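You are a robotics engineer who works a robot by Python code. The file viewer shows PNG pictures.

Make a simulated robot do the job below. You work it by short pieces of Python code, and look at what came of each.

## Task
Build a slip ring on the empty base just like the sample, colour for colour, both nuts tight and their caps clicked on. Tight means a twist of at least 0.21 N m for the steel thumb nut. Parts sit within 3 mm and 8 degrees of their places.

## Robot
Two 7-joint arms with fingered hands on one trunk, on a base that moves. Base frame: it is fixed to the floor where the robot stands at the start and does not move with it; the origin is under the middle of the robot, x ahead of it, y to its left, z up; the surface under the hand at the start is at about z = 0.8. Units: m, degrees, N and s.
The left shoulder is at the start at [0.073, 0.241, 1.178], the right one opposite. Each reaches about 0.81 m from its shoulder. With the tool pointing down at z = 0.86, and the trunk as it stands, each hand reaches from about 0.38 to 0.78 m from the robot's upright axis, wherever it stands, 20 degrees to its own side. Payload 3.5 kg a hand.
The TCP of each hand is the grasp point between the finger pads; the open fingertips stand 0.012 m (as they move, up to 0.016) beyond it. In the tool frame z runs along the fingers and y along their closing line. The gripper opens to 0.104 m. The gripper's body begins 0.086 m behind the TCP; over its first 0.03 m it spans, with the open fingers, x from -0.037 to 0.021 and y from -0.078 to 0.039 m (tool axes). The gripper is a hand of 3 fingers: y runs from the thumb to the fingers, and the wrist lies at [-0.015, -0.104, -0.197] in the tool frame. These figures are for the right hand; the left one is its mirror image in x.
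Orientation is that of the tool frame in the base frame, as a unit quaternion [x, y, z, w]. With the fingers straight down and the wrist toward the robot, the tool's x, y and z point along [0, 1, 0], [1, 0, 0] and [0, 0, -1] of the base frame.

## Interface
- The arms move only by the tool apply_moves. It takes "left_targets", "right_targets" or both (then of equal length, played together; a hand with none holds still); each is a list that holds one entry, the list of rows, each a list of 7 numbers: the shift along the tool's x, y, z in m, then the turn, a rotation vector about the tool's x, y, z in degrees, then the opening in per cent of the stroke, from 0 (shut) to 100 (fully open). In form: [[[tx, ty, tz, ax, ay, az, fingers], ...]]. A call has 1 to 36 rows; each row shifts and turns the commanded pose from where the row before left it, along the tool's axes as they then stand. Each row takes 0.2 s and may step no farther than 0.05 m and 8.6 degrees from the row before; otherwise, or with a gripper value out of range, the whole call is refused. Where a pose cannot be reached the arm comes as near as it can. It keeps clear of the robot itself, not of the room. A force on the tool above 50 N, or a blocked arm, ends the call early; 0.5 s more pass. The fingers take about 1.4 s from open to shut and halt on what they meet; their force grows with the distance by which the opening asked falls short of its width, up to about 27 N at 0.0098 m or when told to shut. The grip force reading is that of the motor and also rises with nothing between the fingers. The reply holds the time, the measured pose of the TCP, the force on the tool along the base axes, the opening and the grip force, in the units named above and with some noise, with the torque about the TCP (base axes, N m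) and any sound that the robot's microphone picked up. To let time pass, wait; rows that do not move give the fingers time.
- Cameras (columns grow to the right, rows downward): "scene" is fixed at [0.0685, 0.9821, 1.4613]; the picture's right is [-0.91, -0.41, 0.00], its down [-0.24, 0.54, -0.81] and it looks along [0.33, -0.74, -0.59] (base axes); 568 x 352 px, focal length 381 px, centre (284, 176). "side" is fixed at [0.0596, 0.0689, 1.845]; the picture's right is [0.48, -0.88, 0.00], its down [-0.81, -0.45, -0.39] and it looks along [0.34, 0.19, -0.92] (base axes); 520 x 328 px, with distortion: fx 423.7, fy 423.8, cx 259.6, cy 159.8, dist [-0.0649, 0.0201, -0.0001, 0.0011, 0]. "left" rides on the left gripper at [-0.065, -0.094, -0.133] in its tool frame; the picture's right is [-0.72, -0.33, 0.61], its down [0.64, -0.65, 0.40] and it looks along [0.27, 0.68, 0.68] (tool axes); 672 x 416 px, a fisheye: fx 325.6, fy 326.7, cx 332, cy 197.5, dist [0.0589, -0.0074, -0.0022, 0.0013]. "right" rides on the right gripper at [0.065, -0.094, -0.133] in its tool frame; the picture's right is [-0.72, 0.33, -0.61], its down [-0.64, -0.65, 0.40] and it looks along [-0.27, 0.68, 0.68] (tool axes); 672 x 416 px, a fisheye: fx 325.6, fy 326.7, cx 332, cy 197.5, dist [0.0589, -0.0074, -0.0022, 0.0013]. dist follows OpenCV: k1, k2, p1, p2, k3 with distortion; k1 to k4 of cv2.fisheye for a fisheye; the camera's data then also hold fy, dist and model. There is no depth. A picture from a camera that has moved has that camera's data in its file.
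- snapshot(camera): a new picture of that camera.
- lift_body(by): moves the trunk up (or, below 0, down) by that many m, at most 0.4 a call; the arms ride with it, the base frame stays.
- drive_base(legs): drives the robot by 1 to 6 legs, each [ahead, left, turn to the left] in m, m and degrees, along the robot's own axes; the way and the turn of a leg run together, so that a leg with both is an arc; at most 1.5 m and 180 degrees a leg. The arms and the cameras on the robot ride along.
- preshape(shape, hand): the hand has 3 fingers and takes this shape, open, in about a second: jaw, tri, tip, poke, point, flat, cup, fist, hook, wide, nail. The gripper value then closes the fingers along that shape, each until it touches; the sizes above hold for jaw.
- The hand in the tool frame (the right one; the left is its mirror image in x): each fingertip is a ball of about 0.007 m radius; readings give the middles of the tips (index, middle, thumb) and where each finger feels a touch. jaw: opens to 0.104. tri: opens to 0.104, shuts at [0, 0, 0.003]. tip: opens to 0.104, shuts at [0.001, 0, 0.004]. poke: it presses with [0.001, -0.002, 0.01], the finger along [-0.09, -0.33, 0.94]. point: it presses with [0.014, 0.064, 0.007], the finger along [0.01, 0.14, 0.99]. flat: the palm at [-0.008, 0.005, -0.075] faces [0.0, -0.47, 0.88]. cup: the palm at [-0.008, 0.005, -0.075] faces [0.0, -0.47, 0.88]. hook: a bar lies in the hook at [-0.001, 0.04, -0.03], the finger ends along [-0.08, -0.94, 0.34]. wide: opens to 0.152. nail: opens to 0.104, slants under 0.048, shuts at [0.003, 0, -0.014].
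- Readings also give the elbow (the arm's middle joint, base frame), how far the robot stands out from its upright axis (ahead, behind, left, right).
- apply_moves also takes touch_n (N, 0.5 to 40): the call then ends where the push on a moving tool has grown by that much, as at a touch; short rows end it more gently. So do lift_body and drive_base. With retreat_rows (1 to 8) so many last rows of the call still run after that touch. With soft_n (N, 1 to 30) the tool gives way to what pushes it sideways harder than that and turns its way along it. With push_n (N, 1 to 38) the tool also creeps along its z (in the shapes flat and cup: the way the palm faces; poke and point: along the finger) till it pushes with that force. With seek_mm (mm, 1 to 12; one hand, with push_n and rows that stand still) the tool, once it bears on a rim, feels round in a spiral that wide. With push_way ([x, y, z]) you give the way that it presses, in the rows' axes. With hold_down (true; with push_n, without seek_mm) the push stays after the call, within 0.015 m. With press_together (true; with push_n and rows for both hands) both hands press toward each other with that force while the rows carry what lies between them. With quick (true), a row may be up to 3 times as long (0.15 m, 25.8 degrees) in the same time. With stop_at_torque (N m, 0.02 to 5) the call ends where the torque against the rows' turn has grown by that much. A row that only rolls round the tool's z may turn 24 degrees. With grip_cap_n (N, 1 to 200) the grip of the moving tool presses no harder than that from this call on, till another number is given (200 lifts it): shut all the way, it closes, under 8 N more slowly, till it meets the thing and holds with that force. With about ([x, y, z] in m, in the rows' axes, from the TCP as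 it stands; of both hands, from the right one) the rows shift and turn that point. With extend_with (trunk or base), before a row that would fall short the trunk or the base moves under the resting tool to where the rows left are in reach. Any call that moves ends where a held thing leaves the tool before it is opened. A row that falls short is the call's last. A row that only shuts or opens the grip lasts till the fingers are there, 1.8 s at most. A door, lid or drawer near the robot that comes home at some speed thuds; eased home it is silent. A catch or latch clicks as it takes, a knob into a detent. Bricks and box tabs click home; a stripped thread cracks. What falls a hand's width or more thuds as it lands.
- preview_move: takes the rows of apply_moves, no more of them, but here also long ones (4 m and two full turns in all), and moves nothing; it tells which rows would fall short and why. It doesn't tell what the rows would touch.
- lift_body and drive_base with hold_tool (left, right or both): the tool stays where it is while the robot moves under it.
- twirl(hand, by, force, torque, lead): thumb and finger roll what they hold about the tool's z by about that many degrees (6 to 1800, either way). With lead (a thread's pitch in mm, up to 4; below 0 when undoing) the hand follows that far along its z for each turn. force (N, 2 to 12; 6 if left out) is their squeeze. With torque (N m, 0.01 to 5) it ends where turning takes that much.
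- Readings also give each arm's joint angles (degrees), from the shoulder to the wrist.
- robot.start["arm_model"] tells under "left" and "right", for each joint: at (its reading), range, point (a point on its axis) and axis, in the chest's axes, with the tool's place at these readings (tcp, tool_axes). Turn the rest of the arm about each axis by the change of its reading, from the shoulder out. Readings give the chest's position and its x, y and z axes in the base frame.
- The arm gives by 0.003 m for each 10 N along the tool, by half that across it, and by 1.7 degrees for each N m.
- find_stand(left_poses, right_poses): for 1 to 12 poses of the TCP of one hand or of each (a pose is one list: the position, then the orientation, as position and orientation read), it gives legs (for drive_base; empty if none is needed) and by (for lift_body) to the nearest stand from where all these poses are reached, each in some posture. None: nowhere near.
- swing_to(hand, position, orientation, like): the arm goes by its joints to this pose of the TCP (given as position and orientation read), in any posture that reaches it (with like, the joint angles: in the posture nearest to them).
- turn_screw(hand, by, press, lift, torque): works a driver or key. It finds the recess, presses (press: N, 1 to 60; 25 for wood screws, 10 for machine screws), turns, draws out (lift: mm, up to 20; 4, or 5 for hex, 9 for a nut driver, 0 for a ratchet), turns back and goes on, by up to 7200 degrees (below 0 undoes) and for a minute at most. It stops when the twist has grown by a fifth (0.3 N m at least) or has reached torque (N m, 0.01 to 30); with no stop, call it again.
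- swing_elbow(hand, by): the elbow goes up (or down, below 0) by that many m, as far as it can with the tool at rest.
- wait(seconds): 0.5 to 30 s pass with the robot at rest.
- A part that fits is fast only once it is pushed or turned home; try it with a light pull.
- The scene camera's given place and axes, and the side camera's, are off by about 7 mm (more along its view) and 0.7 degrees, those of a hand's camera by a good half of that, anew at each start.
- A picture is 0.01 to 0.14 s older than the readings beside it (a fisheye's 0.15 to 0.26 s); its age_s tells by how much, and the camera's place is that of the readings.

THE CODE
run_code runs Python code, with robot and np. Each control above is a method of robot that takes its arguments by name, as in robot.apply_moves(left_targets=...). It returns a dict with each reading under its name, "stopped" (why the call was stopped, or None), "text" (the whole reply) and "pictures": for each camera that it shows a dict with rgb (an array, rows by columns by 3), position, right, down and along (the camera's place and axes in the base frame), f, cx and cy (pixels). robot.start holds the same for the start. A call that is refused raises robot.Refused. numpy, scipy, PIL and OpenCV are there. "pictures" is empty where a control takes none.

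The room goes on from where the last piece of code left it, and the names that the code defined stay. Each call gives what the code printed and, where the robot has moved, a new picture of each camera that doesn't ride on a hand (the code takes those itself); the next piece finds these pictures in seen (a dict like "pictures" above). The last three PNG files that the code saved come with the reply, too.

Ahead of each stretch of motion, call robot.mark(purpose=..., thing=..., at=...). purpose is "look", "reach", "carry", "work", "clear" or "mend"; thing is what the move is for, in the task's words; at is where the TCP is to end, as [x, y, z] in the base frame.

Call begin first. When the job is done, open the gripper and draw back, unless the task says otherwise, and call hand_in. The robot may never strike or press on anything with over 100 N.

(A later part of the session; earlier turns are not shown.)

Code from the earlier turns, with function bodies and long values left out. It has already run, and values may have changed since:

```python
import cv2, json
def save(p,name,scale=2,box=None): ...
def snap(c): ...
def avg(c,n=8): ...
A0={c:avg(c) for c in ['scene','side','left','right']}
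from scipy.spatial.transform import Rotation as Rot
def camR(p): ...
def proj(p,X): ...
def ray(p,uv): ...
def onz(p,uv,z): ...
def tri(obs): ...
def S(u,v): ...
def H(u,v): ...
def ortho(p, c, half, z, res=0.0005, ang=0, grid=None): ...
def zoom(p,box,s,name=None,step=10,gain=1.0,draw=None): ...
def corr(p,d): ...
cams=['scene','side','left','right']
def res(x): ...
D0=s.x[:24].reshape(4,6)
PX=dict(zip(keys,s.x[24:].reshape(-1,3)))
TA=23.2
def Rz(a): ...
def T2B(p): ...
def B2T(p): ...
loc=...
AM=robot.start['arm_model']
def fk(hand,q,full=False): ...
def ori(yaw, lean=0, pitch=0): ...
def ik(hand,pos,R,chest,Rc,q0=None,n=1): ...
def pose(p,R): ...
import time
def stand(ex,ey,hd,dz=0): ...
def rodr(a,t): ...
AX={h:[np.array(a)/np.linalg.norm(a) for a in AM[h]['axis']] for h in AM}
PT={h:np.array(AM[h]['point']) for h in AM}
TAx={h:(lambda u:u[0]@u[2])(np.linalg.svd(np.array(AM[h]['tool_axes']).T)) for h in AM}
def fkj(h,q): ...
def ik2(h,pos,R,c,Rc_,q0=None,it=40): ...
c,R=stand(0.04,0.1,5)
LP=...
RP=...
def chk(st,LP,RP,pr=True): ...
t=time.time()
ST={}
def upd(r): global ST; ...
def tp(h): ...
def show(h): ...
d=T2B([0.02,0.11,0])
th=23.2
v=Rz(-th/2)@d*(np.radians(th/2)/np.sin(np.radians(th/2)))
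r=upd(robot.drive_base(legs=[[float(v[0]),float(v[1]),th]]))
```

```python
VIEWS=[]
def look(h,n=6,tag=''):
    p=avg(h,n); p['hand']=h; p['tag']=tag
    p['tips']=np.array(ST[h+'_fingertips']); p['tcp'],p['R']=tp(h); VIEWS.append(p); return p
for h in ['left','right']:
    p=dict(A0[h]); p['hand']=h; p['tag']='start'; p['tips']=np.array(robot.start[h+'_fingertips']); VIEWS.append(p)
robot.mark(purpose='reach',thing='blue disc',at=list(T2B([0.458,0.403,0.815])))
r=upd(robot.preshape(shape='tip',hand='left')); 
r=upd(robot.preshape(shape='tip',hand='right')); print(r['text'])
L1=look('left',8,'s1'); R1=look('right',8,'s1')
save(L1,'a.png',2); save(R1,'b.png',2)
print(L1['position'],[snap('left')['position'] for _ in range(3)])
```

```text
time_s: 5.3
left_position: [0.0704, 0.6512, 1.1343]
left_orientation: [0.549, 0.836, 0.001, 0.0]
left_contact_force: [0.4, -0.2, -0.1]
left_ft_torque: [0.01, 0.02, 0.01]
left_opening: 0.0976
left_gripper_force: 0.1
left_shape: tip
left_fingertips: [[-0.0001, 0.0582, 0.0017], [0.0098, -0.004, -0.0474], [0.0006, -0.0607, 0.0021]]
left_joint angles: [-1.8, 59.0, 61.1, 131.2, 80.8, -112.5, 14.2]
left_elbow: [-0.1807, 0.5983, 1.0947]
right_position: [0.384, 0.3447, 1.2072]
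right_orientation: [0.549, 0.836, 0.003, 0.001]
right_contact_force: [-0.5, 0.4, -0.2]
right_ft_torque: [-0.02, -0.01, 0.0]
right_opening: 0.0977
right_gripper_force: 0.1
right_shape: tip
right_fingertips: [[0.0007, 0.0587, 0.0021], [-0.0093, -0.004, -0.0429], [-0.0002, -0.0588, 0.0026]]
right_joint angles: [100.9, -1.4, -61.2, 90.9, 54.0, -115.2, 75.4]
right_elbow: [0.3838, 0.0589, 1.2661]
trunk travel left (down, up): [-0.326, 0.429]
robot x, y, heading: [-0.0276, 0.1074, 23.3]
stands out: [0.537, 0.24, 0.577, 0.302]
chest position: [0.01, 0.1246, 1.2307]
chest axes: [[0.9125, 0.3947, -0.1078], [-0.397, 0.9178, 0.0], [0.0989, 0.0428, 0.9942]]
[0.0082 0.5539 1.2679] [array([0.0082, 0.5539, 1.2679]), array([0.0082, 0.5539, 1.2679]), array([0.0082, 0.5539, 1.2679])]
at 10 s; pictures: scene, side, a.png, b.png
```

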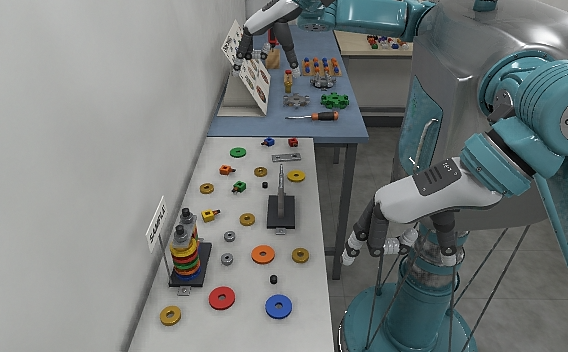

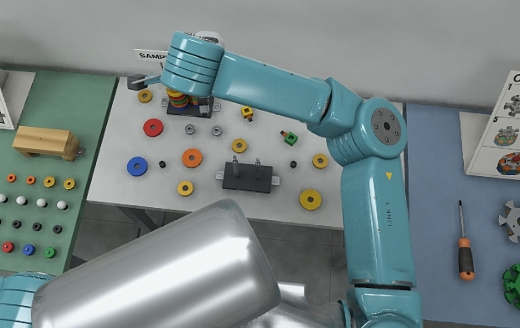

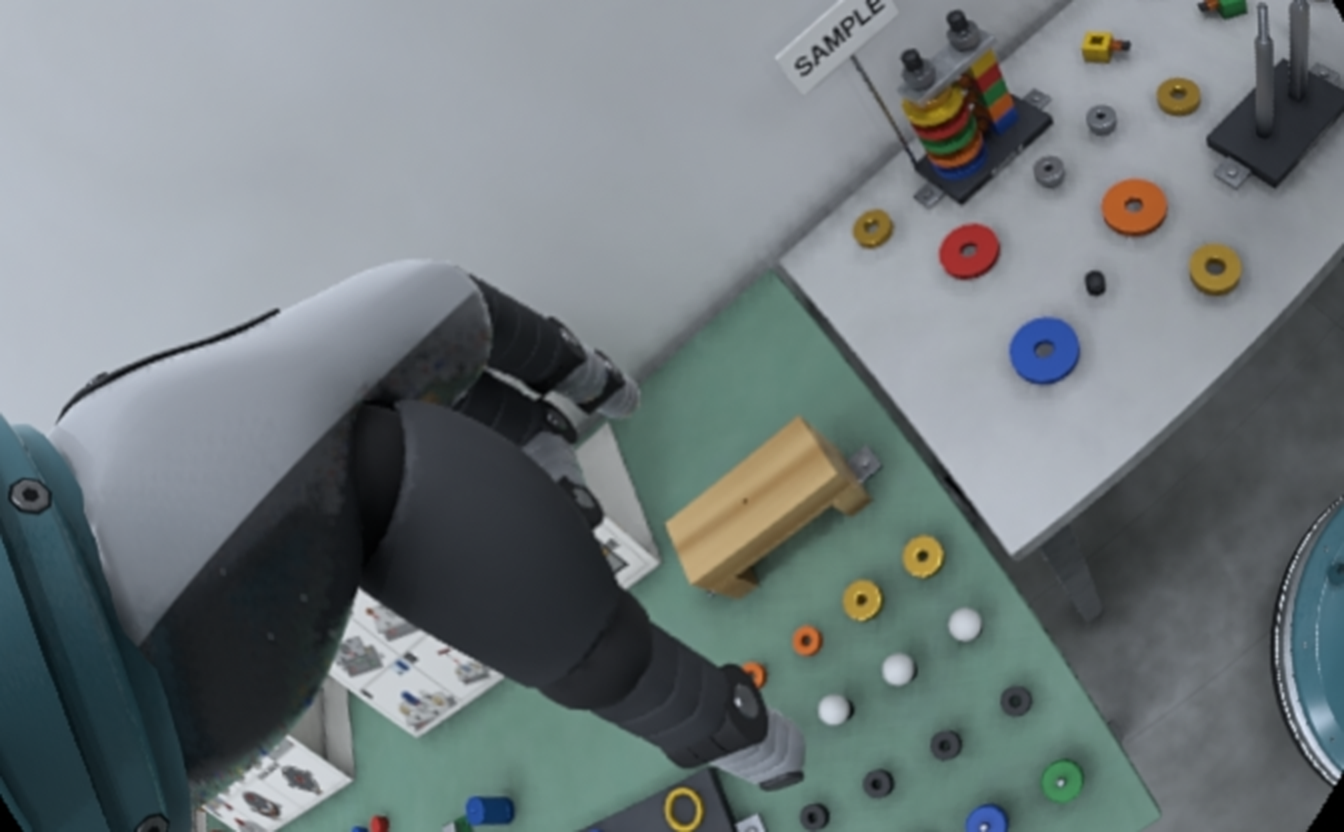

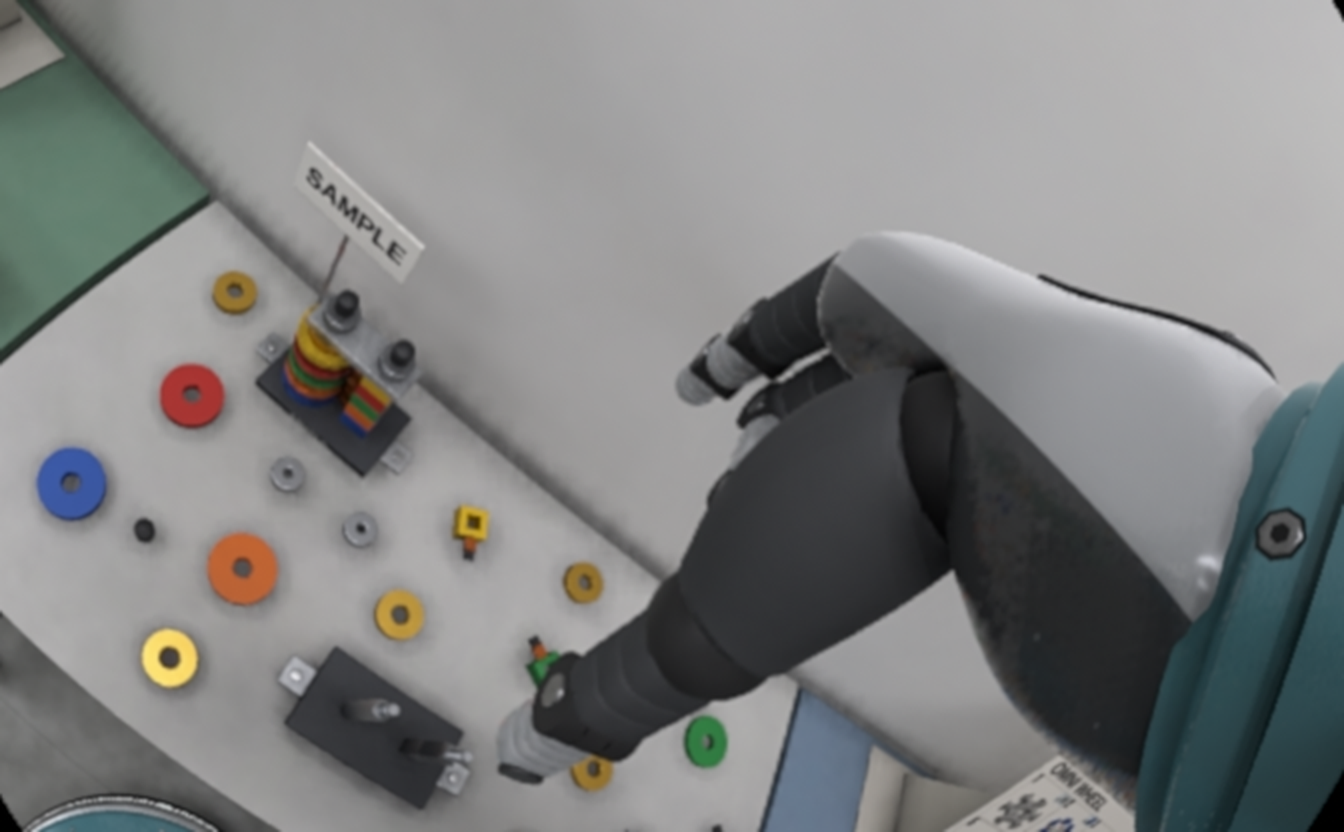

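```python
src='''
RT=Rz(-TA)
def toT(p,cam=None):
    q=dict(p)
    for k in ['position','right','down','along']: q[k]=RT@np.array(p[k],float)
    q['cam']=cam or p.get('hand'); q['f32']=p['rgb'].astype(np.float32)
    if 'tcp' in p: q['tcpT']=RT@p['tcp']; q['RT']=RT@p['R']
    return q
COL={'blue':(40,70,170),'orange':(215,105,40),'green':(40,135,65),'red':(175,45,45),'yellow':(205,170,40),'brass':(185,145,55)}
PAR=dict(tz=0.8015,dR=0.028,dH=0.008,dr=0.0078,rR=0.0205,rH=0.010,rr=0.0078,bW=0.013,bH=0.018,bh=0.0066,bL=0.034,bw=0.004,
 baseW=0.035,baseL=0.062,baseH=0.010,pr=0.007,ps=0.006,sr=0.004,sp=0.0272,pH=0.095,sH=0.127,nR=0.014,nH=0.014,nr=0.004,cR=0.008,cH=0.014,plW=0.016,plL=0.047,plH=0.008,plr=0.0078,pls=0.0066)
OBJ={}
def addobj(n,kind,x,y,yaw=0,col=None):
    OBJ[n]=dict(kind=kind,col=col)
    for k,v in zip(['x','y','z','yaw','rx','ry'],[x,y,0,np.radians(yaw),0,0]): PAR[n+'.'+k]=v
def prims(n,P):
    # list of (shape,cx,cy,a,b,z0,z1,mode,channel); mode: out / hole / side
    k=OBJ[n]['kind']; c=OBJ[n]['col']
    if k=='disc': return [('c',0,0,P['dR'],0,0,P['dH'],'out',c),('c',0,0,P['dr'],0,0,P['dH'],'hole',c)]
    if k=='ring': return [('c',0,0,P['rR'],0,0,P['rH'],'out',c),('c',0,0,P['rr'],0,0,P['rH'],'hole',c)]
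    if k=='block': return [('b',0,0,P['bW'],P['bW'],0,P['bH'],'out',c),('b',0,0,P['bh'],P['bh'],0,P['bH'],'hole',c),('b',0,P['bL']-0.004,0.0035,0.004,0.0095,0.0165,'out','dark')]
    if k=='nut': return [('c',0,0,P['nR'],0,0,P['nH'],'out',None),('c',0,0,P['nr'],0,0,P['nH'],'hole',None)]
    if k=='cap': return [('c',0,0,P['cR'],0,0,P['cH'],'out','dark')]
    if k=='plate': return [('b',0,0,P['plW'],P['plL'],0,P['plH'],'out',None),('c',0,P['sp'],P['plr'],0,0,P['plH'],'hole',None),('b',0,-P['sp'],P['pls'],P['pls'],0,P['plH'],'hole',None)]
    if k=='base':
        h=P['baseH']
        return [('b',0,0,P['baseW'],P['baseL'],0,h,'out','dark'),('c',0,P['sp'],P['pr'],0,h+0.01,h+P['pH']-.004,'side',None),('b',0,-P['sp'],P['ps'],P['ps'],h+0.01,h+P['pH']-.004,'side',None),
          ('c',0,P['sp'],P['sr'],0,h+P['pH']+0.008,h+P['sH'],'stud',None),('c',0,-P['sp'],P['sr'],0,h+P['pH']+0.008,h+P['sH'],'stud',None)]
def opose(n,P):
    R=rodr((1,0,0),P[n+'.rx'])@rodr((0,1,0),P[n+'.ry'])@rodr((0,0,1),P[n+'.yaw'])
    return np.array([P[n+'.x'],P[n+'.y'],P['tz']+P[n+'.z']]),R
def local(pr,U):
    s,cx,cy,a,b,z0,z1=pr[:7]
    if s=='c': b=a
    return np.c_[cx+a*U[:,0],cy+b*U[:,1],z0+(z1-z0)*U[:,2]]
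def cand(pr,C,px):
    # unit coords, tangents, inward points
    s,cx,cy,a,b,z0,z1,mode,ch=pr; U=[];Tn=[];N=[]
    if s=='c':
        n=int(np.clip(2*np.pi*a/px/2.5,12,60)); th=np.arange(n)*2*np.pi/n
        u=np.c_[np.cos(th),np.sin(th)]; nn=u; bb=a
    else:
        u=[];nn=[];bb=b
        for d in [(1,0),(0,1),(-1,0),(0,-1)]:
            L=b if d[0] else a; m=int(np.clip(2*L/px/2.5,2,16)); lim=max(0.2,1-max(0.0012,1.5*px)/L)
            for t in np.linspace(-lim,lim,m): u.append((d[0]-d[1]*t,d[1]+d[0]*t)); nn.append(d)
        u=np.array(u); nn=np.array(nn,float)
    xy=np.c_[cx+a*u[:,0],cy+bb*u[:,1]]; fr=((C[:2]-xy)*nn).sum(1)/np.linalg.norm(C-[cx,cy,z1])
    for ui,ni,f in zip(u,nn,fr):
        t=(-ni[1],ni[0],0); n3=(ni[0],ni[1],0)
        if mode in('out','stud') and f<0.0: U.append((*ui,1));Tn.append(t);N.append(n3)
        elif mode=='out' and f>0: U.append((*ui,0));Tn.append(t);N.append(n3)
        elif mode=='hole' and (f>0 or ch in COL): U.append((*ui,1));Tn.append(t);N.append(tuple(-np.array(n3)))
    if mode!='hole':
        d=C[:2]-[cx,cy]; D=np.linalg.norm(d); Lpx=(z1-z0)*D/np.linalg.norm(C-[cx,cy,z1])/px
        if Lpx>4:
            if s=='c':
                al=np.arccos(min(1,a/D)); a0=np.arctan2(d[1],d[0]); us=[(np.cos(a0+k*al),np.sin(a0+k*al)) for k in(1,-1)]
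            else:
                cs=np.array([(1,1),(1,-1),(-1,-1),(-1,1)],float); v=cs*[a,b]-d; an=np.arctan2(v[:,0]*d[1]-v[:,1]*d[0],-(v@d)); us=[cs[an.argmin()],cs[an.argmax()]]
            pn=np.array([-d[1],d[0]])/D
            for ui in us:
                for t in np.linspace(0,1,int(min(Lpx/2.5,20))+2)[1:-1]: U.append((*ui,t));Tn.append((0,0,1));N.append((*(pn*np.sign(pn@ui)),0))
    return np.array(U,float).reshape(-1,3),np.array(Tn,float).reshape(-1,3),np.array(N,float).reshape(-1,3)
def vcam(v,P):
    d=np.array([P.get(v['cam']+'.%d'%i,0) for i in range(6)])+np.array([P.get('v%d.%d'%(v['id'],i),0) for i in range(6)])
    return corr(v,d)
def handmask(v):
    m=np.zeros(v['rgb'].shape[:2],np.uint8)
    for pl in v.get('polys',[]): cv2.fillPoly(m,[np.array(pl,np.int32)],1)
    if v['cam'] in('left','right'):
        pl=np.array([(0,0),(0,200),(190,125),(225,125),(250,140),(255,200),(305,260),(315,300),(335,325),(300,360),(180,300),(100,415),(0,415)] if v['cam']=='left' else [(671,0),(671,190),(520,130),(440,110),(405,130),(400,185),(350,240),(335,285),(360,352),(475,290),(570,415),(671,415)])
        cv2.fillPoly(m,[pl.astype(np.int32)],1)
        if 'tcpT' in v:
            c=vcam(v,PAR); tips=v['tips']; sg=-1 if v['cam']=='left' else 1
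            segs=[(tips[0],np.array([sg*0.012,0.05+0.25*tips[0][1],-0.05]),0.0085),(tips[2],np.array([0,-0.025+0.5*tips[2][1],-0.035]),0.0085),(np.array([0,-0.025+0.5*tips[2][1],-0.035]),np.array([0,-0.04,-0.07]),0.012),(tips[1],np.array([-sg*0.012,0.04,-0.04]),0.009)]
            for a,b,r0 in segs:
                for t in np.linspace(0,1,12):
                    X=v['tcpT']+v['RT']@(a+(b-a)*t); uv=proj(c,X); cv2.circle(m,(int(uv[0]),int(uv[1])),int((r0+0.003*t)/np.linalg.norm(X-c['position'])*335)+2,1,-1)
    return m
def measure(v,n,P,w=2.5):
    c=vcam(v,P); t,R=opose(n,P); C=R.T@(c['position']-t); out=[]
    if 'mask' not in v: v['mask']=handmask(v)
    Hh,W=v['mask'].shape; px=np.linalg.norm(C)/c['f']; PR=prims(n,P)
    for i,pr in enumerate(PR):
        if i in v.get('skip',{}).get(n,()): continue
        U,Tn,N=cand(pr,C,px)
        if not len(U): continue
        Xl=local(pr,U); X=t+Xl@R.T; uv=proj(c,X); tg=proj(c,X+1e-4*Tn@R.T)-uv; tg/=np.linalg.norm(tg,axis=1,keepdims=True)+1e-12
        nn=np.c_[-tg[:,1],tg[:,0]]; sg=np.sign(((proj(c,X+1e-4*N@R.T)-uv)*nn).sum(1)); nn*=sg[:,None]
        s=np.arange(-w-1,w+1.01,0.25); ch=pr[8]
        for j in range(len(U)):
            u0=uv[j]
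            if not(6<u0[0]<W-6 and 6<u0[1]<Hh-6) or v['mask'][int(u0[1]),int(u0[0])]: continue
            if OBJ[n]['kind']=='block' and i==0:
                ll=Xl[j]+np.linspace(0,1,30)[:,None]*(C-Xl[j])/np.linalg.norm(C-Xl[j])*0.05
                l2=Xl[j]-np.linspace(0,1,30)[:,None]*(C-Xl[j])/np.linalg.norm(C-Xl[j])*0.03; ll=np.r_[ll,l2]
                if np.any((abs(ll[:,0])<0.0065)&(ll[:,1]>0.012)&(ll[:,1]<0.035)&(ll[:,2]>0.007)&(ll[:,2]<0.0195)): continue
            if OBJ[n]['kind']=='block' and i==2 and U[j,1]<-0.5: continue
            q=u0+s[:,None,None]*nn[j]+np.array([-.7,0,.7])[None,:,None]*tg[j]
            pf=cv2.remap(v['f32'],q[...,0].astype(np.float32),q[...,1].astype(np.float32),cv2.INTER_CUBIC).mean(1)
            g=(pf[4:]-pf[:-4]); sm=s[2:-2]
            if ch in COL:
                u=np.array(COL[ch],float); u-=u.mean(); u/=np.linalg.norm(u); e=-(g@u); e=np.where(e>0,e,0); thr=5
            elif ch=='dark': e=np.maximum(g.mean(1),0); thr=8
            else: e=np.abs(g.mean(1)); thr=5
            pk=[k for k in range(1,len(e)-1) if e[k]>=e[k-1] and e[k]>e[k+1] and e[k]>thr and e[k]>0.35*e.max()]
            if not pk: continue
            if ch in COL: k=max(pk) if pr[7]=='out' else min(pk)
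            else: k=max(pk,key=lambda k:e[k]**.5*np.exp(-.5*(sm[k]/w*1.5)**2))
            d=sm[k]+0.25*0.5*(e[k-1]-e[k+1])/(e[k-1]-2*e[k]+e[k+1]-1e-9)
            wt=1.0 if (U[j,2]>0 and pr[7]!='hole') else 0.6
            out.append((i,U[j],u0+d*nn[j],nn[j],wt))
    if not out: return None
    return dict(v=v,n=n,i=np.array([o[0] for o in out]),U=np.array([o[1] for o in out]),uv=np.array([o[2] for o in out]),nn=np.array([o[3] for o in out]),w=np.array([o[4] for o in out]))
def mres(m,P,c=None):
    c=c or vcam(m['v'],P); t,R=opose(m['n'],P); PR=prims(m['n'],P); X=np.zeros((len(m['i']),3))
    for i in set(m['i']): X[m['i']==i]=local(PR[i],m['U'][m['i']==i])
    eb=np.array([P.get(m['v']['cam']+'.eb',0) if PR[i][8] in COL else 0 for i in range(len(PR))])[m['i']]
    return ((proj(c,t+X@R.T)-m['uv'])*m['nn']).sum(1)+eb
DEP={'disc':'dR dH dr','ring':'rR rH rr','block':'bW bH bh bL','nut':'nR nH nr','cap':'cR cH','plate':'plW plL plH plr pls sp','base':'baseW baseL baseH pr ps sr sp pH sH'}
def fit(pairs,free,ws=(3,2,1.5),pr=False):
    # free: name -> (prior mean or None, sigma)
    names=list(free); mu=np.array([PAR.get(k,0) if free[k][0] is None else free[k][0] for k in names]); sg=np.array([free[k][1] for k in names])
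    for k in names: PAR.setdefault(k,0.)
    for w in ws:
        M=[m for m in (measure(v,n,PAR,w) for v,n in pairs) if m is not None and len(m['i'])>=6]
        Js=[]
        for m in M:
            v=m['v']; c=vcam(v,PAR); r0=mres(m,PAR,c); idx=[];J=[]
            for a,k in enumerate(names):
                pre=k.split('.')[0]; isc=pre in(v['cam'],'v%d'%v['id'])
                if isc or pre==m['n'] or k=='tz' or k in DEP[OBJ[m['n']]['kind']].split():
                    o=PAR[k]; PAR[k]=o+1e-5; J.append((mres(m,PAR,None if isc else c)-r0)/1e-5); PAR[k]=o; idx.append(a)
            Js.append((r0,np.array(idx,int),np.array(J).reshape(len(idx),len(r0)).T))
        x=np.array([PAR[k] for k in names]); dx=np.zeros(len(names))
        for it in range(8):
            Hs=np.diag(1/sg**2); g=(x-mu)/sg**2
            for m,(r0,idx,J) in zip(M,Js):
                r=r0+J@dx[idx]; sc=max(0.3,w*0.7**it*0.7); W=m['w']**2/(1+(r/sc)**2)/0.6**2
                Hs[np.ix_(idx,idx)]+=J.T@(J*W[:,None]); g[idx]+=J.T@(W*r0)
            dx=-np.linalg.solve(Hs,g)
        for k,val in zip(names,x+dx): PAR[k]=float(val)
    sd=dict(zip(names,np.sqrt(np.diag(np.linalg.inv(Hs)))))
    if pr:
        for m in M: r=mres(m,PAR); print('v%d %s n%d %.2f'%(m['v']['id'],m['n'],len(r),np.median(abs(r))),end='; ')
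        print()
    return M,sd
def wire(n,P=None):
    P=P or PAR; t,R=opose(n,P); out=[]
    for pr in prims(n,P):
        if pr[0]=='c': th=np.linspace(0,2*np.pi,int(np.clip(pr[3]*2500,16,60)),endpoint=False); u=np.c_[np.cos(th),np.sin(th)]
        else: s=np.linspace(-1,1,8); o=np.ones(8); u=np.r_[np.c_[s,o],np.c_[s,-o],np.c_[o,s],np.c_[-o,s]]
        for z in ([1] if pr[7]=='hole' else [0,1]): out.append(t+local(pr,np.c_[u,np.full(len(u),z)])@R.T)
    return np.vstack(out)
def overlay(v,ns,name=None,s=None,pad=15,gain=1.2,draw=True,size=1000):
    c=vcam(v,PAR); pts=[proj(c,wire(n)) for n in ns]; a=np.vstack(pts)
    x0,y0=np.maximum(a.min(0)-pad,0); x1,y1=np.minimum(a.max(0)+pad,v['rgb'].shape[1::-1])
    s=s or min(12,size/max(x1-x0,y1-y0)); return zoom(v,(x0,y0,x1,y1),s,name,gain=gain,draw=pts if draw else None)
'''
open('lib.py','w').write(src); exec(src)
for n,k,c in [('dblue','disc','blue'),('dorange','disc','orange'),('dgreen','disc','green'),('dred','disc','red'),('dyellow','disc','yellow'),('r1','ring','brass'),('r2','ring','brass'),('r3','ring','brass'),('r4','ring','brass'),('n1','nut',None),('n2','nut',None)]:
    addobj(n,k,*B2T(PX[n])[:2],0,c)
addobj('r5','ring',*B2T(loc['r5'])[:2],0,'brass')
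for n,c,y in [('bb','blue',-45),('bo','orange',75),('bg','green',-28.4),('br','red',19.7),('by','yellow',116.5)]: addobj(n,'block',*B2T(loc[n])[:2],y,c)
addobj('plate','plate',*B2T(loc['plate'])[:2],97); addobj('capL','cap',*B2T(loc['capL'])[:2]); addobj('capR','cap',*B2T(loc['capR'])[:2]); addobj('base','base',0.4566,0.1088,0)
for i,c in enumerate(cams):
    for j in range(6): PAR[c+'.%d'%j]=D0[i,j]
V=[]
def addview(p,cam=None):
    v=toT(p,cam); v['id']=len(V); V.append(v); return v
for c in cams:
    p=dict(A0[c])
    if c in('left','right'):
        p['tips']=np.array(robot.start[c+'_fingertips']); p['tcp']=np.array(robot.start[c+'_position']); p['R']=Rot.from_quat(robot.start[c+'_orientation']).as_matrix()
    addview(p,c)
addview(L1); addview(R1); addview(avg('scene'),'scene'); addview(avg('side'),'side')
overlay(V[4],list(OBJ),'a.png',s=3); overlay(V[5],list(OBJ),'b.png',s=3)
```

```text
at 15 s; pictures: a.png, b.png
```

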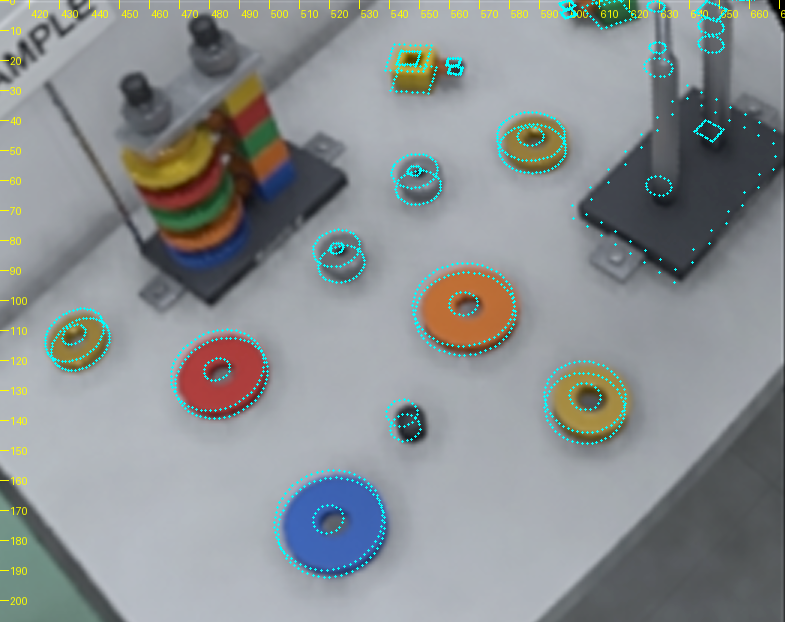

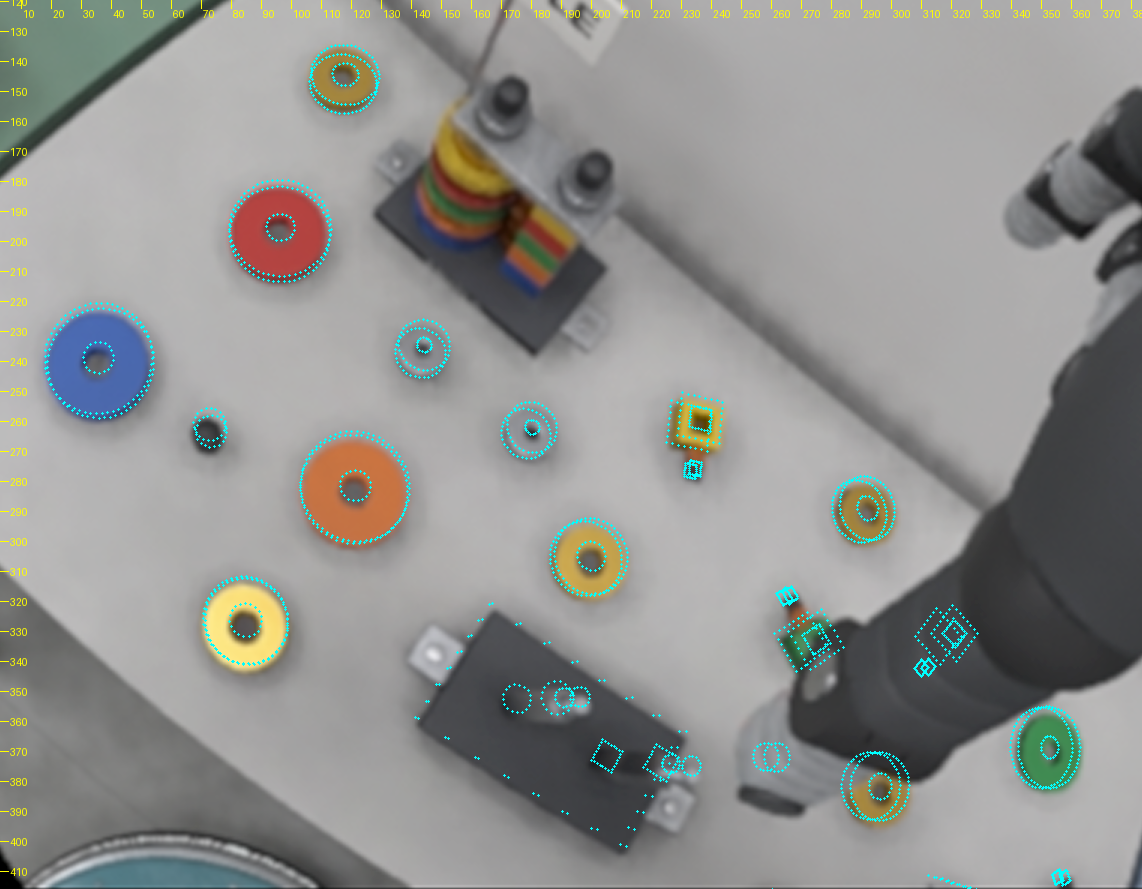

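```python
DIM0={k:PAR[k] for k in PAR if '.' not in k}
def camfree():
    f={}
    for c in cams:
        s=1 if c in('scene','side') else .55
        for j in range(6): f[c+'.%d'%j]=(0,(0.005 if j<3 else np.radians(.5))*s)
        f[c+'.eb']=(0,0.2)
    return f
def viewfree(vs):
    return {'v%d.%d'%(v['id'],j):(0,0.0004 if j<3 else 0.0012) for v in vs if v['cam'] in('left','right') for j in range(6)}
def objfree(ns):
    f={}
    for n in ns:
        f[n+'.x']=(None,0.01); f[n+'.y']=(None,0.01)
        if OBJ[n]['kind'] in('block','plate','base'): f[n+'.yaw']=(None,0.1)
    return f
allo=list(OBJ)
PAIRS=[(V[6],n) for n in allo]+[(V[1],n) for n in allo if n not in('dgreen','bo','r5')]+[(V[7],n) for n in ['r5']]+[(V[2],n) for n in allo if n not in('capR','bb','br')]+[(V[3],n) for n in ['by','bg','bo','bb','br','r2','r3','r4','dgreen','dyellow','plate','capR','base']]+[(V[4],n) for n in ['dblue','dred','dorange','r1','r2','r5','n1','n2','capL','by','base']]+[(V[5],n) for n in ['dblue','dred','dorange','dgreen','r1','r2','r3','r5','n1','n2','capL','by','base']]
def gfit(ws=(3,2,1.5),pr=False):
    vs={v['id']:v for v,n in PAIRS}.values(); ns={n for v,n in PAIRS}
    free={**camfree(),**viewfree(vs),**objfree(ns),**{k:(DIM0[k],0.002 if k!='tz' else 0.01) for k in DIM0 if k!='bw'}}
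    return fit(PAIRS,free,ws,pr)
t=time.time(); M,sd=gfit((3.5,2.5,2,1.5),True); print(time.time()-t)
def report():
    print({k:(round(PAR[k]*1000,1),round(sd.get(k,0)*1000,1)) for k in DIM0})
    for c in cams: print(c,np.array([PAR[c+'.%d'%j]*1000 for j in range(3)]).round(1),np.degrees([PAR[c+'.%d'%j] for j in range(3,6)]).round(2),round(PAR[c+'.eb'],2))
    print('; '.join('%s %.1f %.1f %.1f'%(n,PAR[n+'.x']*1000,PAR[n+'.y']*1000,np.degrees(PAR[n+'.yaw'])) for n in OBJ))
report()
overlay(V[2],['base','r2','bg','by','n2'],'a.png')
```

```text
v6 dblue n43 0.12; v6 dorange n39 0.12; v6 dgreen n32 0.17; v6 dred n42 0.14; v6 dyellow n34 0.10; v6 r1 n32 0.19; v6 r2 n30 0.16; v6 r3 n28 0.13; v6 r4 n28 0.29; v6 n1 n20 0.09; v6 n2 n19 0.08; v6 r5 n34 0.17; v6 bb n20 0.18; v6 bo n26 0.09; v6 bg n25 0.17; v6 br n21 0.35; v6 by n26 0.15; v6 plate n38 0.19; v6 capL n12 0.37; v6 capR n12 0.08; v6 base n103 0.21; v1 dblue n36 0.14; v1 dorange n36 0.15; v1 dred n35 0.12; v1 dyellow n37 0.09; v1 r1 n30 0.11; v1 r2 n30 0.14; v1 r3 n29 0.16; v1 r4 n30 0.16; v1 n1 n18 0.12; v1 n2 n18 0.08; v1 bb n24 0.12; v1 bg n24 0.25; v1 br n24 0.12; v1 by n24 0.19; v1 plate n44 0.13; v1 capL n12 0.08; v1 capR n12 0.08; v1 base n76 0.17; v7 r5 n28 0.21; v2 dblue n60 0.15; v2 dorange n61 0.08; v2 dgreen n44 0.19; v2 dred n44 0.20; v2 dyellow n52 0.21; v2 r1 n51 0.11; v2 r2 n45 0.20; v2 r3 n39 0.22; v2 r4 n39 0.26; v2 n1 n28 0.22; v2 n2 n31 0.15; v2 r5 n6 0.31; v2 bo n34 0.19; v2 bg n33 0.14; v2 by n38 0.13; v2 plate n54 0.32; v2 capL n14 0.20; v2 base n126 0.16; v3 by n35 0.16; v3 bg n31 0.33; v3 bo n36 0.17; v3 bb n36 0.19; v3 br n26 0.18; v3 r2 n24 0.32; v3 r3 n40 0.22; v3 r4 n43 0.22; v3 dgreen n51 0.25; v3 dyellow n56 0.18; v3 plate n58 0.15; v3 capR n12 0.08; v3 base n36 0.07; v4 dblue n53 0.17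; v4 dred n48 0.18; v4 dorange n48 0.25; v4 r1 n40 0.18; v4 r2 n34 0.22; v4 r5 n34 0.23; v4 n1 n25 0.10; v4 n2 n24 0.15; v4 capL n12 0.22; v4 by n30 0.24; v4 base n98 0.14; v5 dblue n50 0.15; v5 dred n49 0.16; v5 dorange n51 0.10; v5 dgreen n13 0.13; v5 r1 n41 0.20; v5 r2 n40 0.19; v5 r3 n37 0.31; v5 r5 n37 0.31; v5 n1 n25 0.20; v5 n2 n25 0.34; v5 capL n12 0.13; v5 by n32 0.25; v5 base n85 0.11; 
9.386049032211304
{'tz': (806.6, np.float64(2.1)), 'dR': (26.5, np.float64(0.2)), 'dH': (4.7, np.float64(0.4)), 'dr': (6.9, np.float64(0.2)), 'rR': (19.6, np.float64(0.2)), 'rH': (6.4, np.float64(0.4)), 'rr': (7.0, np.float64(0.2)), 'bW': (12.5, np.float64(0.2)), 'bH': (16.4, np.float64(0.4)), 'bh': (5.5, np.float64(0.3)), 'bL': (32.8, np.float64(0.4)), 'bw': (4.0, 0), 'baseW': (35.9, np.float64(0.2)), 'baseL': (61.8, np.float64(0.2)), 'baseH': (8.3, np.float64(0.5)), 'pr': (7.2, np.float64(0.1)), 'ps': (5.7, np.float64(0.1)), 'sr': (3.7, np.float64(0.2)), 'sp': (26.8, np.float64(0.2)), 'pH': (95.0, np.float64(2.0)), 'sH': (124.8, np.float64(0.7)), 'nR': (13.6, np.float64(0.2)), 'nH': (11.3, np.float64(0.6)), 'nr': (3.8, np.float64(0.3)), 'cR': (7.6, np.float64(0.2)), 'cH': (10.6, np.float64(0.8)), 'plW': (14.7, np.float64(0.2)), 'plL': (45.6, np.float64(0.3)), 'plH': (6.6, np.float64(0.6)), 'plr': (7.8, np.float64(0.5)), 'pls': (7.1, np.float64(0.6))}
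scene [ 4.8 -1.9 -6.6] [-1.09 -0.47 -0.18] -0.03
side [1.7 2.4 3.7] [ 0.04 -0.06  0.18] -0.02
left [ 1.9 -0.4 -0.7] [ 0.06  0.36 -0.03] 0.02
right [ 2.2 -0.1  2.3] [-0.29 -0.    0.18] -0.03
dblue 458.8 400.5 0.0; dorange 498.1 259.6 0.0; dgreen 605.1 -191.4 0.0; dred 576.6 381.3 0.0; dyellow 415.1 -58.5 0.0; r1 411.2 262.4 0.0; r2 545.2 139.4 0.0; r3 673.1 8.2 0.0; r4 523.6 -78.1 0.0; n1 579.0 278.8 0.0; n2 582.0 205.4 0.0; r5 671.7 424.4 0.0; bb 503.9 -253.4 -44.1; bo 631.6 -80.0 73.6; bg 577.8 3.9 -29.7; br 422.5 -251.1 19.3; by 647.8 131.2 115.7; plate 445.3 -161.8 98.6; capL 470.4 334.1 0.0; capR 506.2 -8.4 0.0; base 457.7 107.1 -0.4
at 15 s; pictures: a.png
```

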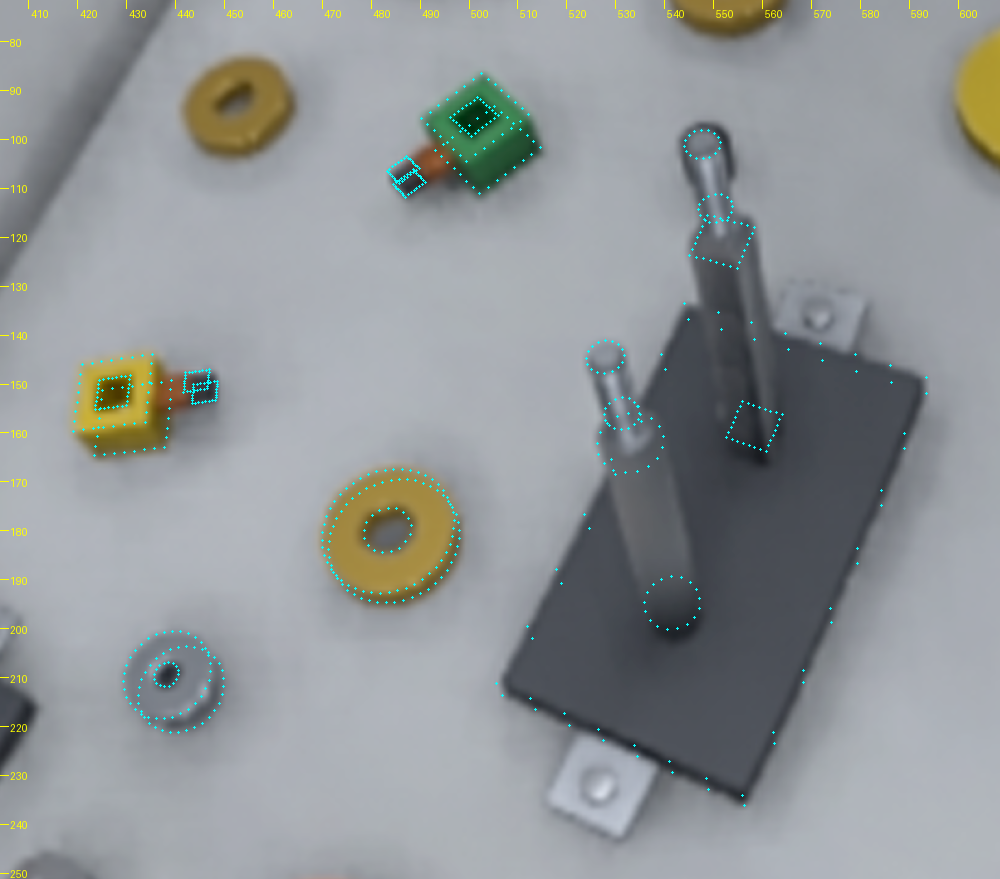

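```python
src2='''
def mres(m,P,c=None):
    c=c or vcam(m['v'],P); t,R=opose(m['n'],P); PR=prims(m['n'],P); X=np.zeros((len(m['i']),3)); bv=np.zeros(len(X)); kind=OBJ[m['n']]['kind']
    for i in set(m['i']):
        pr=list(PR[i]); k=m['i']==i
        if pr[7]=='out' and i==0:
            b=P['bev']; pr[3]-=b; pr[4]-=b; pr[5]+=b; pr[6]-=b; bv[k]=b
        X[k]=local(pr,m['U'][k])
    eb=np.array([P.get(m['v']['cam']+'.eb',0) if PR[i][8] in COL else 0 for i in range(len(PR))])[m['i']]
    X=t+X@R.T
    return ((proj(c,X)-m['uv'])*m['nn']).sum(1)+eb+bv*c['f']*1.04/np.linalg.norm(X-c['position'],axis=1)
def oriT(yaw,lean=0,pitch=0): return RT@ori(yaw,lean,pitch)
def cur(h):
    p,R=tp(h); return RT@p,RT@R
OPEN={'left':100,'right':100}
def rv(R): return Rot.from_matrix(R).as_rotvec()
def path(h,wps,v=0.035,w=7,n=None,blend=0.04,start=None,ease=True):
    # wps: (p,R or None,opening or None) in the table frame -> rows, poses
    p0,R0=start or cur(h); Ps=[p0]; Rs=[R0]; Os=[OPEN[h]]
    for p,R,o in wps: Ps.append(np.array(p,float)); Rs.append(Rs[-1] if R is None else R); Os.append(Os[-1] if o is None else o)
    K=len(Ps)-1; Ls=[np.linalg.norm(Ps[i+1]-Ps[i]) for i in range(K)]; dense=[]
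    for i in range(K):
        d=rv(Rs[i].T@Rs[i+1])
        for s in np.linspace(0,1,81)[(1 if i else 0):]:
            p=Ps[i]+(Ps[i+1]-Ps[i])*s
            for j,dist in ((i,s*Ls[i]),(i+1,-(1-s)*Ls[i])):
                if 0<j<K:
                    b=min(blend,Ls[j-1]/2,Ls[j]/2)
                    if abs(dist)<b:
                        u=(dist/b+1)/2; a=Ps[j]-(Ps[j]-Ps[j-1])/Ls[j-1]*b; c=Ps[j]+(Ps[j+1]-Ps[j])/Ls[j]*b
                        p=(1-u)**2*a+2*u*(1-u)*Ps[j]+u*u*c
            dense.append((p,Rs[i]@Rot.from_rotvec(d*s).as_matrix(),Os[i]+(Os[i+1]-Os[i])*s))
    L=np.r_[0,np.cumsum([max(np.linalg.norm(b[0]-a[0])/v,np.degrees(np.linalg.norm(rv(a[1].T@b[1])))/w,1e-6) for a,b in zip(dense[:-1],dense[1:])])]
    N=n or (int(np.ceil(L[-1]))+(2 if ease and L[-1]>1.5 else 0)) or 1
    sp=np.ones(N)
    if ease and N>=4: sp[0]=sp[-1]=0.35; sp[1]=sp[-2]=0.7
    ss=np.cumsum(sp)/sp.sum()*L[-1]; rows=[]; poses=[]; pp,Rp=p0,R0
    for s in ss:
        k=min(max(np.searchsorted(L,s),1),len(L)-1); f=np.clip((s-L[k-1])/(L[k]-L[k-1]),0,1); a,b=dense[k-1],dense[k]
        p=a[0]+(b[0]-a[0])*f; R=a[1]@Rot.from_rotvec(rv(a[1].T@b[1])*f).as_matrix(); o=a[2]+(b[2]-a[2])*f
        rows.append([float(x) for x in np.r_[Rp.T@(p-pp),np.degrees(rv(Rp.T@R)),np.clip(o,0,100)]]); poses.append((p,R)); pp,Rp=p,R
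    return rows,poses
def plan(left=None,right=None,**k):
    W={h:w for h,w in(('left',left),('right',right)) if w}
    n=k.pop('n',None) or max(len(path(h,w,**k)[0]) for h,w in W.items())
    return {h+'_targets':[path(h,w,n=n,**k)[0]] for h,w in W.items()}
def run(T,**k):
    r=upd(robot.apply_moves(**T,**k))
    for h in('left','right'):
        if h+'_targets' in T: OPEN[h]=T[h+'_targets'][0][-1][6]; show(h)
    extra=[l for l in r['text'].split(chr(10)) if not l.startswith(('left_','right_','time_s','trunk travel','robot x','stands out','chest '))]
    if extra: print(extra)
    return r
def mark(purpose,thing,p): robot.mark(purpose=purpose,thing=thing,at=[float(x) for x in T2B(p)])
def see(h,n=4): return addview(look(h,n))
def xy(n,z): return np.array([PAR[n+'.x'],PAR[n+'.y'],z])
'''
open('lib2.py','w').write(src2); exec(src2)
PAR['bev']=DIM0['bev']=0.0015
for k in DEP: DEP[k]+=' bev'
M,sd=gfit((2,1.5,1.5)); report()
T=plan(left=[(xy('dblue',0.88),oriT(-10,25),72)],right=[(xy('bb',0.93),oriT(-44,-25),48)])
print(len(T['left_targets'][0])); print(robot.preview_move(**T)['text'])
```

```text
{'tz': (806.0, np.float64(2.1)), 'dR': (26.6, np.float64(0.2)), 'dH': (5.0, np.float64(0.4)), 'dr': (6.9, np.float64(0.2)), 'rR': (19.6, np.float64(0.2)), 'rH': (6.7, np.float64(0.4)), 'rr': (7.0, np.float64(0.2)), 'bW': (12.6, np.float64(0.2)), 'bH': (16.6, np.float64(0.5)), 'bh': (5.5, np.float64(0.3)), 'bL': (32.7, np.float64(0.4)), 'bw': (4.0, 0), 'baseW': (35.9, np.float64(0.2)), 'baseL': (61.9, np.float64(0.2)), 'baseH': (8.5, np.float64(0.6)), 'pr': (7.2, np.float64(0.1)), 'ps': (5.7, np.float64(0.1)), 'sr': (3.7, np.float64(0.2)), 'sp': (26.9, np.float64(0.2)), 'pH': (95.0, np.float64(2.0)), 'sH': (124.7, np.float64(0.7)), 'nR': (13.7, np.float64(0.2)), 'nH': (11.5, np.float64(0.7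)), 'nr': (3.8, np.float64(0.3)), 'cR': (7.6, np.float64(0.2)), 'cH': (10.8, np.float64(0.8)), 'plW': (14.8, np.float64(0.2)), 'plL': (45.7, np.float64(0.3)), 'plH': (6.9, np.float64(0.6)), 'plr': (7.8, np.float64(0.5)), 'pls': (7.1, np.float64(0.6)), 'bev': (0.3, np.float64(0.3))}
scene [ 3.9 -1.9 -6.9] [-1.09 -0.49 -0.18] -0.01
side [1.9 2.3 3.3] [ 0.02 -0.08  0.18] -0.02
left [ 1.8 -0.7 -0.3] [ 0.04  0.36 -0.04] 0.03
right [ 2.6 -0.3  2.8] [-0.28 -0.03  0.18] -0.03
dblue 459.5 400.2 0.0; dorange 498.9 259.2 0.0; dgreen 605.8 -192.3 0.0; dred 577.4 381.0 0.0; dyellow 415.7 -59.2 0.0; r1 411.9 262.0 0.0; r2 545.9 138.9 0.0; r3 673.9 7.6 0.0; r4 524.3 -78.9 0.0; n1 579.8 278.3 0.0; n2 582.9 204.9 0.0; r5 672.7 424.1 0.0; bb 504.7 -254.3 -44.1; bo 632.3 -80.7 74.1; bg 578.6 3.1 -29.9; br 423.1 -252.0 19.3; by 648.6 130.6 115.6; plate 445.9 -162.6 98.6; capL 471.1 333.8 0.0; capR 506.9 -9.0 0.0; base 458.4 106.5 -0.4
17
every row is in reach
left fingertips at the last pose, as now bent (base frame): [[0.32, 0.562, 0.879], [0.253, 0.576, 0.919], [0.205, 0.535, 0.879]]
right fingertips at the last pose, as now bent (base frame): [[0.619, -0.056, 0.927], [0.552, -0.061, 0.968], [0.509, -0.014, 0.927]]
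at 17 s; pictures: scene, side
```

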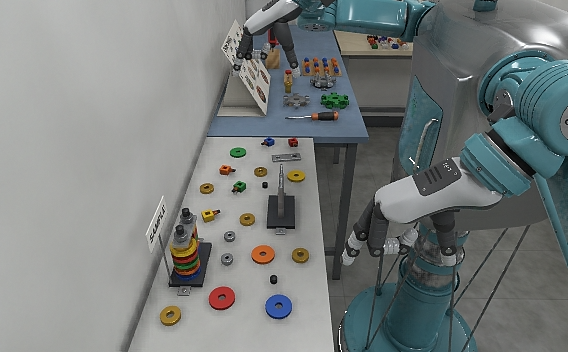

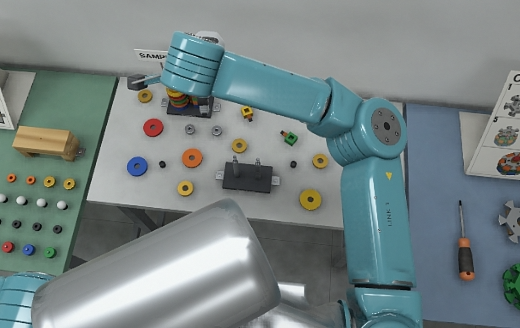

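```python
mark('reach','blue disc',xy('dblue',0.88))
r=run(T); print(ST['left_fingertips'],ST['right_fingertips'],ST['chest position'])
vl=see('left'); vr=see('right')
zoom(vl,(200,0,672,416),2.6,'a.png',draw=[proj(vcam(vl,PAR),wire(n)) for n in OBJ]); zoom(vr,(0,0,472,416),2.6,'b.png',draw=[proj(vcam(vr,PAR),wire(n)) for n in OBJ])
```

```text
left T [0.4591 0.4007 0.8813] F [-0.5778 -0.8403 -0.1   ] M [0.0394 0.0158 0.    ] open 0.075 grip 0.0 q [  5.  45.  -1. 110.  66. -62.  10.] stopped None
right T [ 0.5049 -0.2554  0.9324] F [ 0.0263  0.3151 -0.2   ] M [-0.0184  0.0079  0.01  ] open 0.0496 grip 0.0 q [ 71.  79. -88. 122.  28. -57. 117.] stopped None
["left joints allow a turn about the tool's z of: [170.0, -150.0]", "right joints allow a turn about the tool's z of: [100.0, -50.0]"]
[[-0.0001, 0.0444, 0.0043], [0.0098, -0.004, -0.0474], [-0.0002, -0.0458, 0.0038]] [[-0.0005, 0.0318, 0.004], [-0.0096, -0.0044, -0.0466], [0.0002, -0.0329, 0.0023]] [0.0095, 0.1258, 1.2308]
at 21 s; pictures: scene, side, a.png, b.png
```

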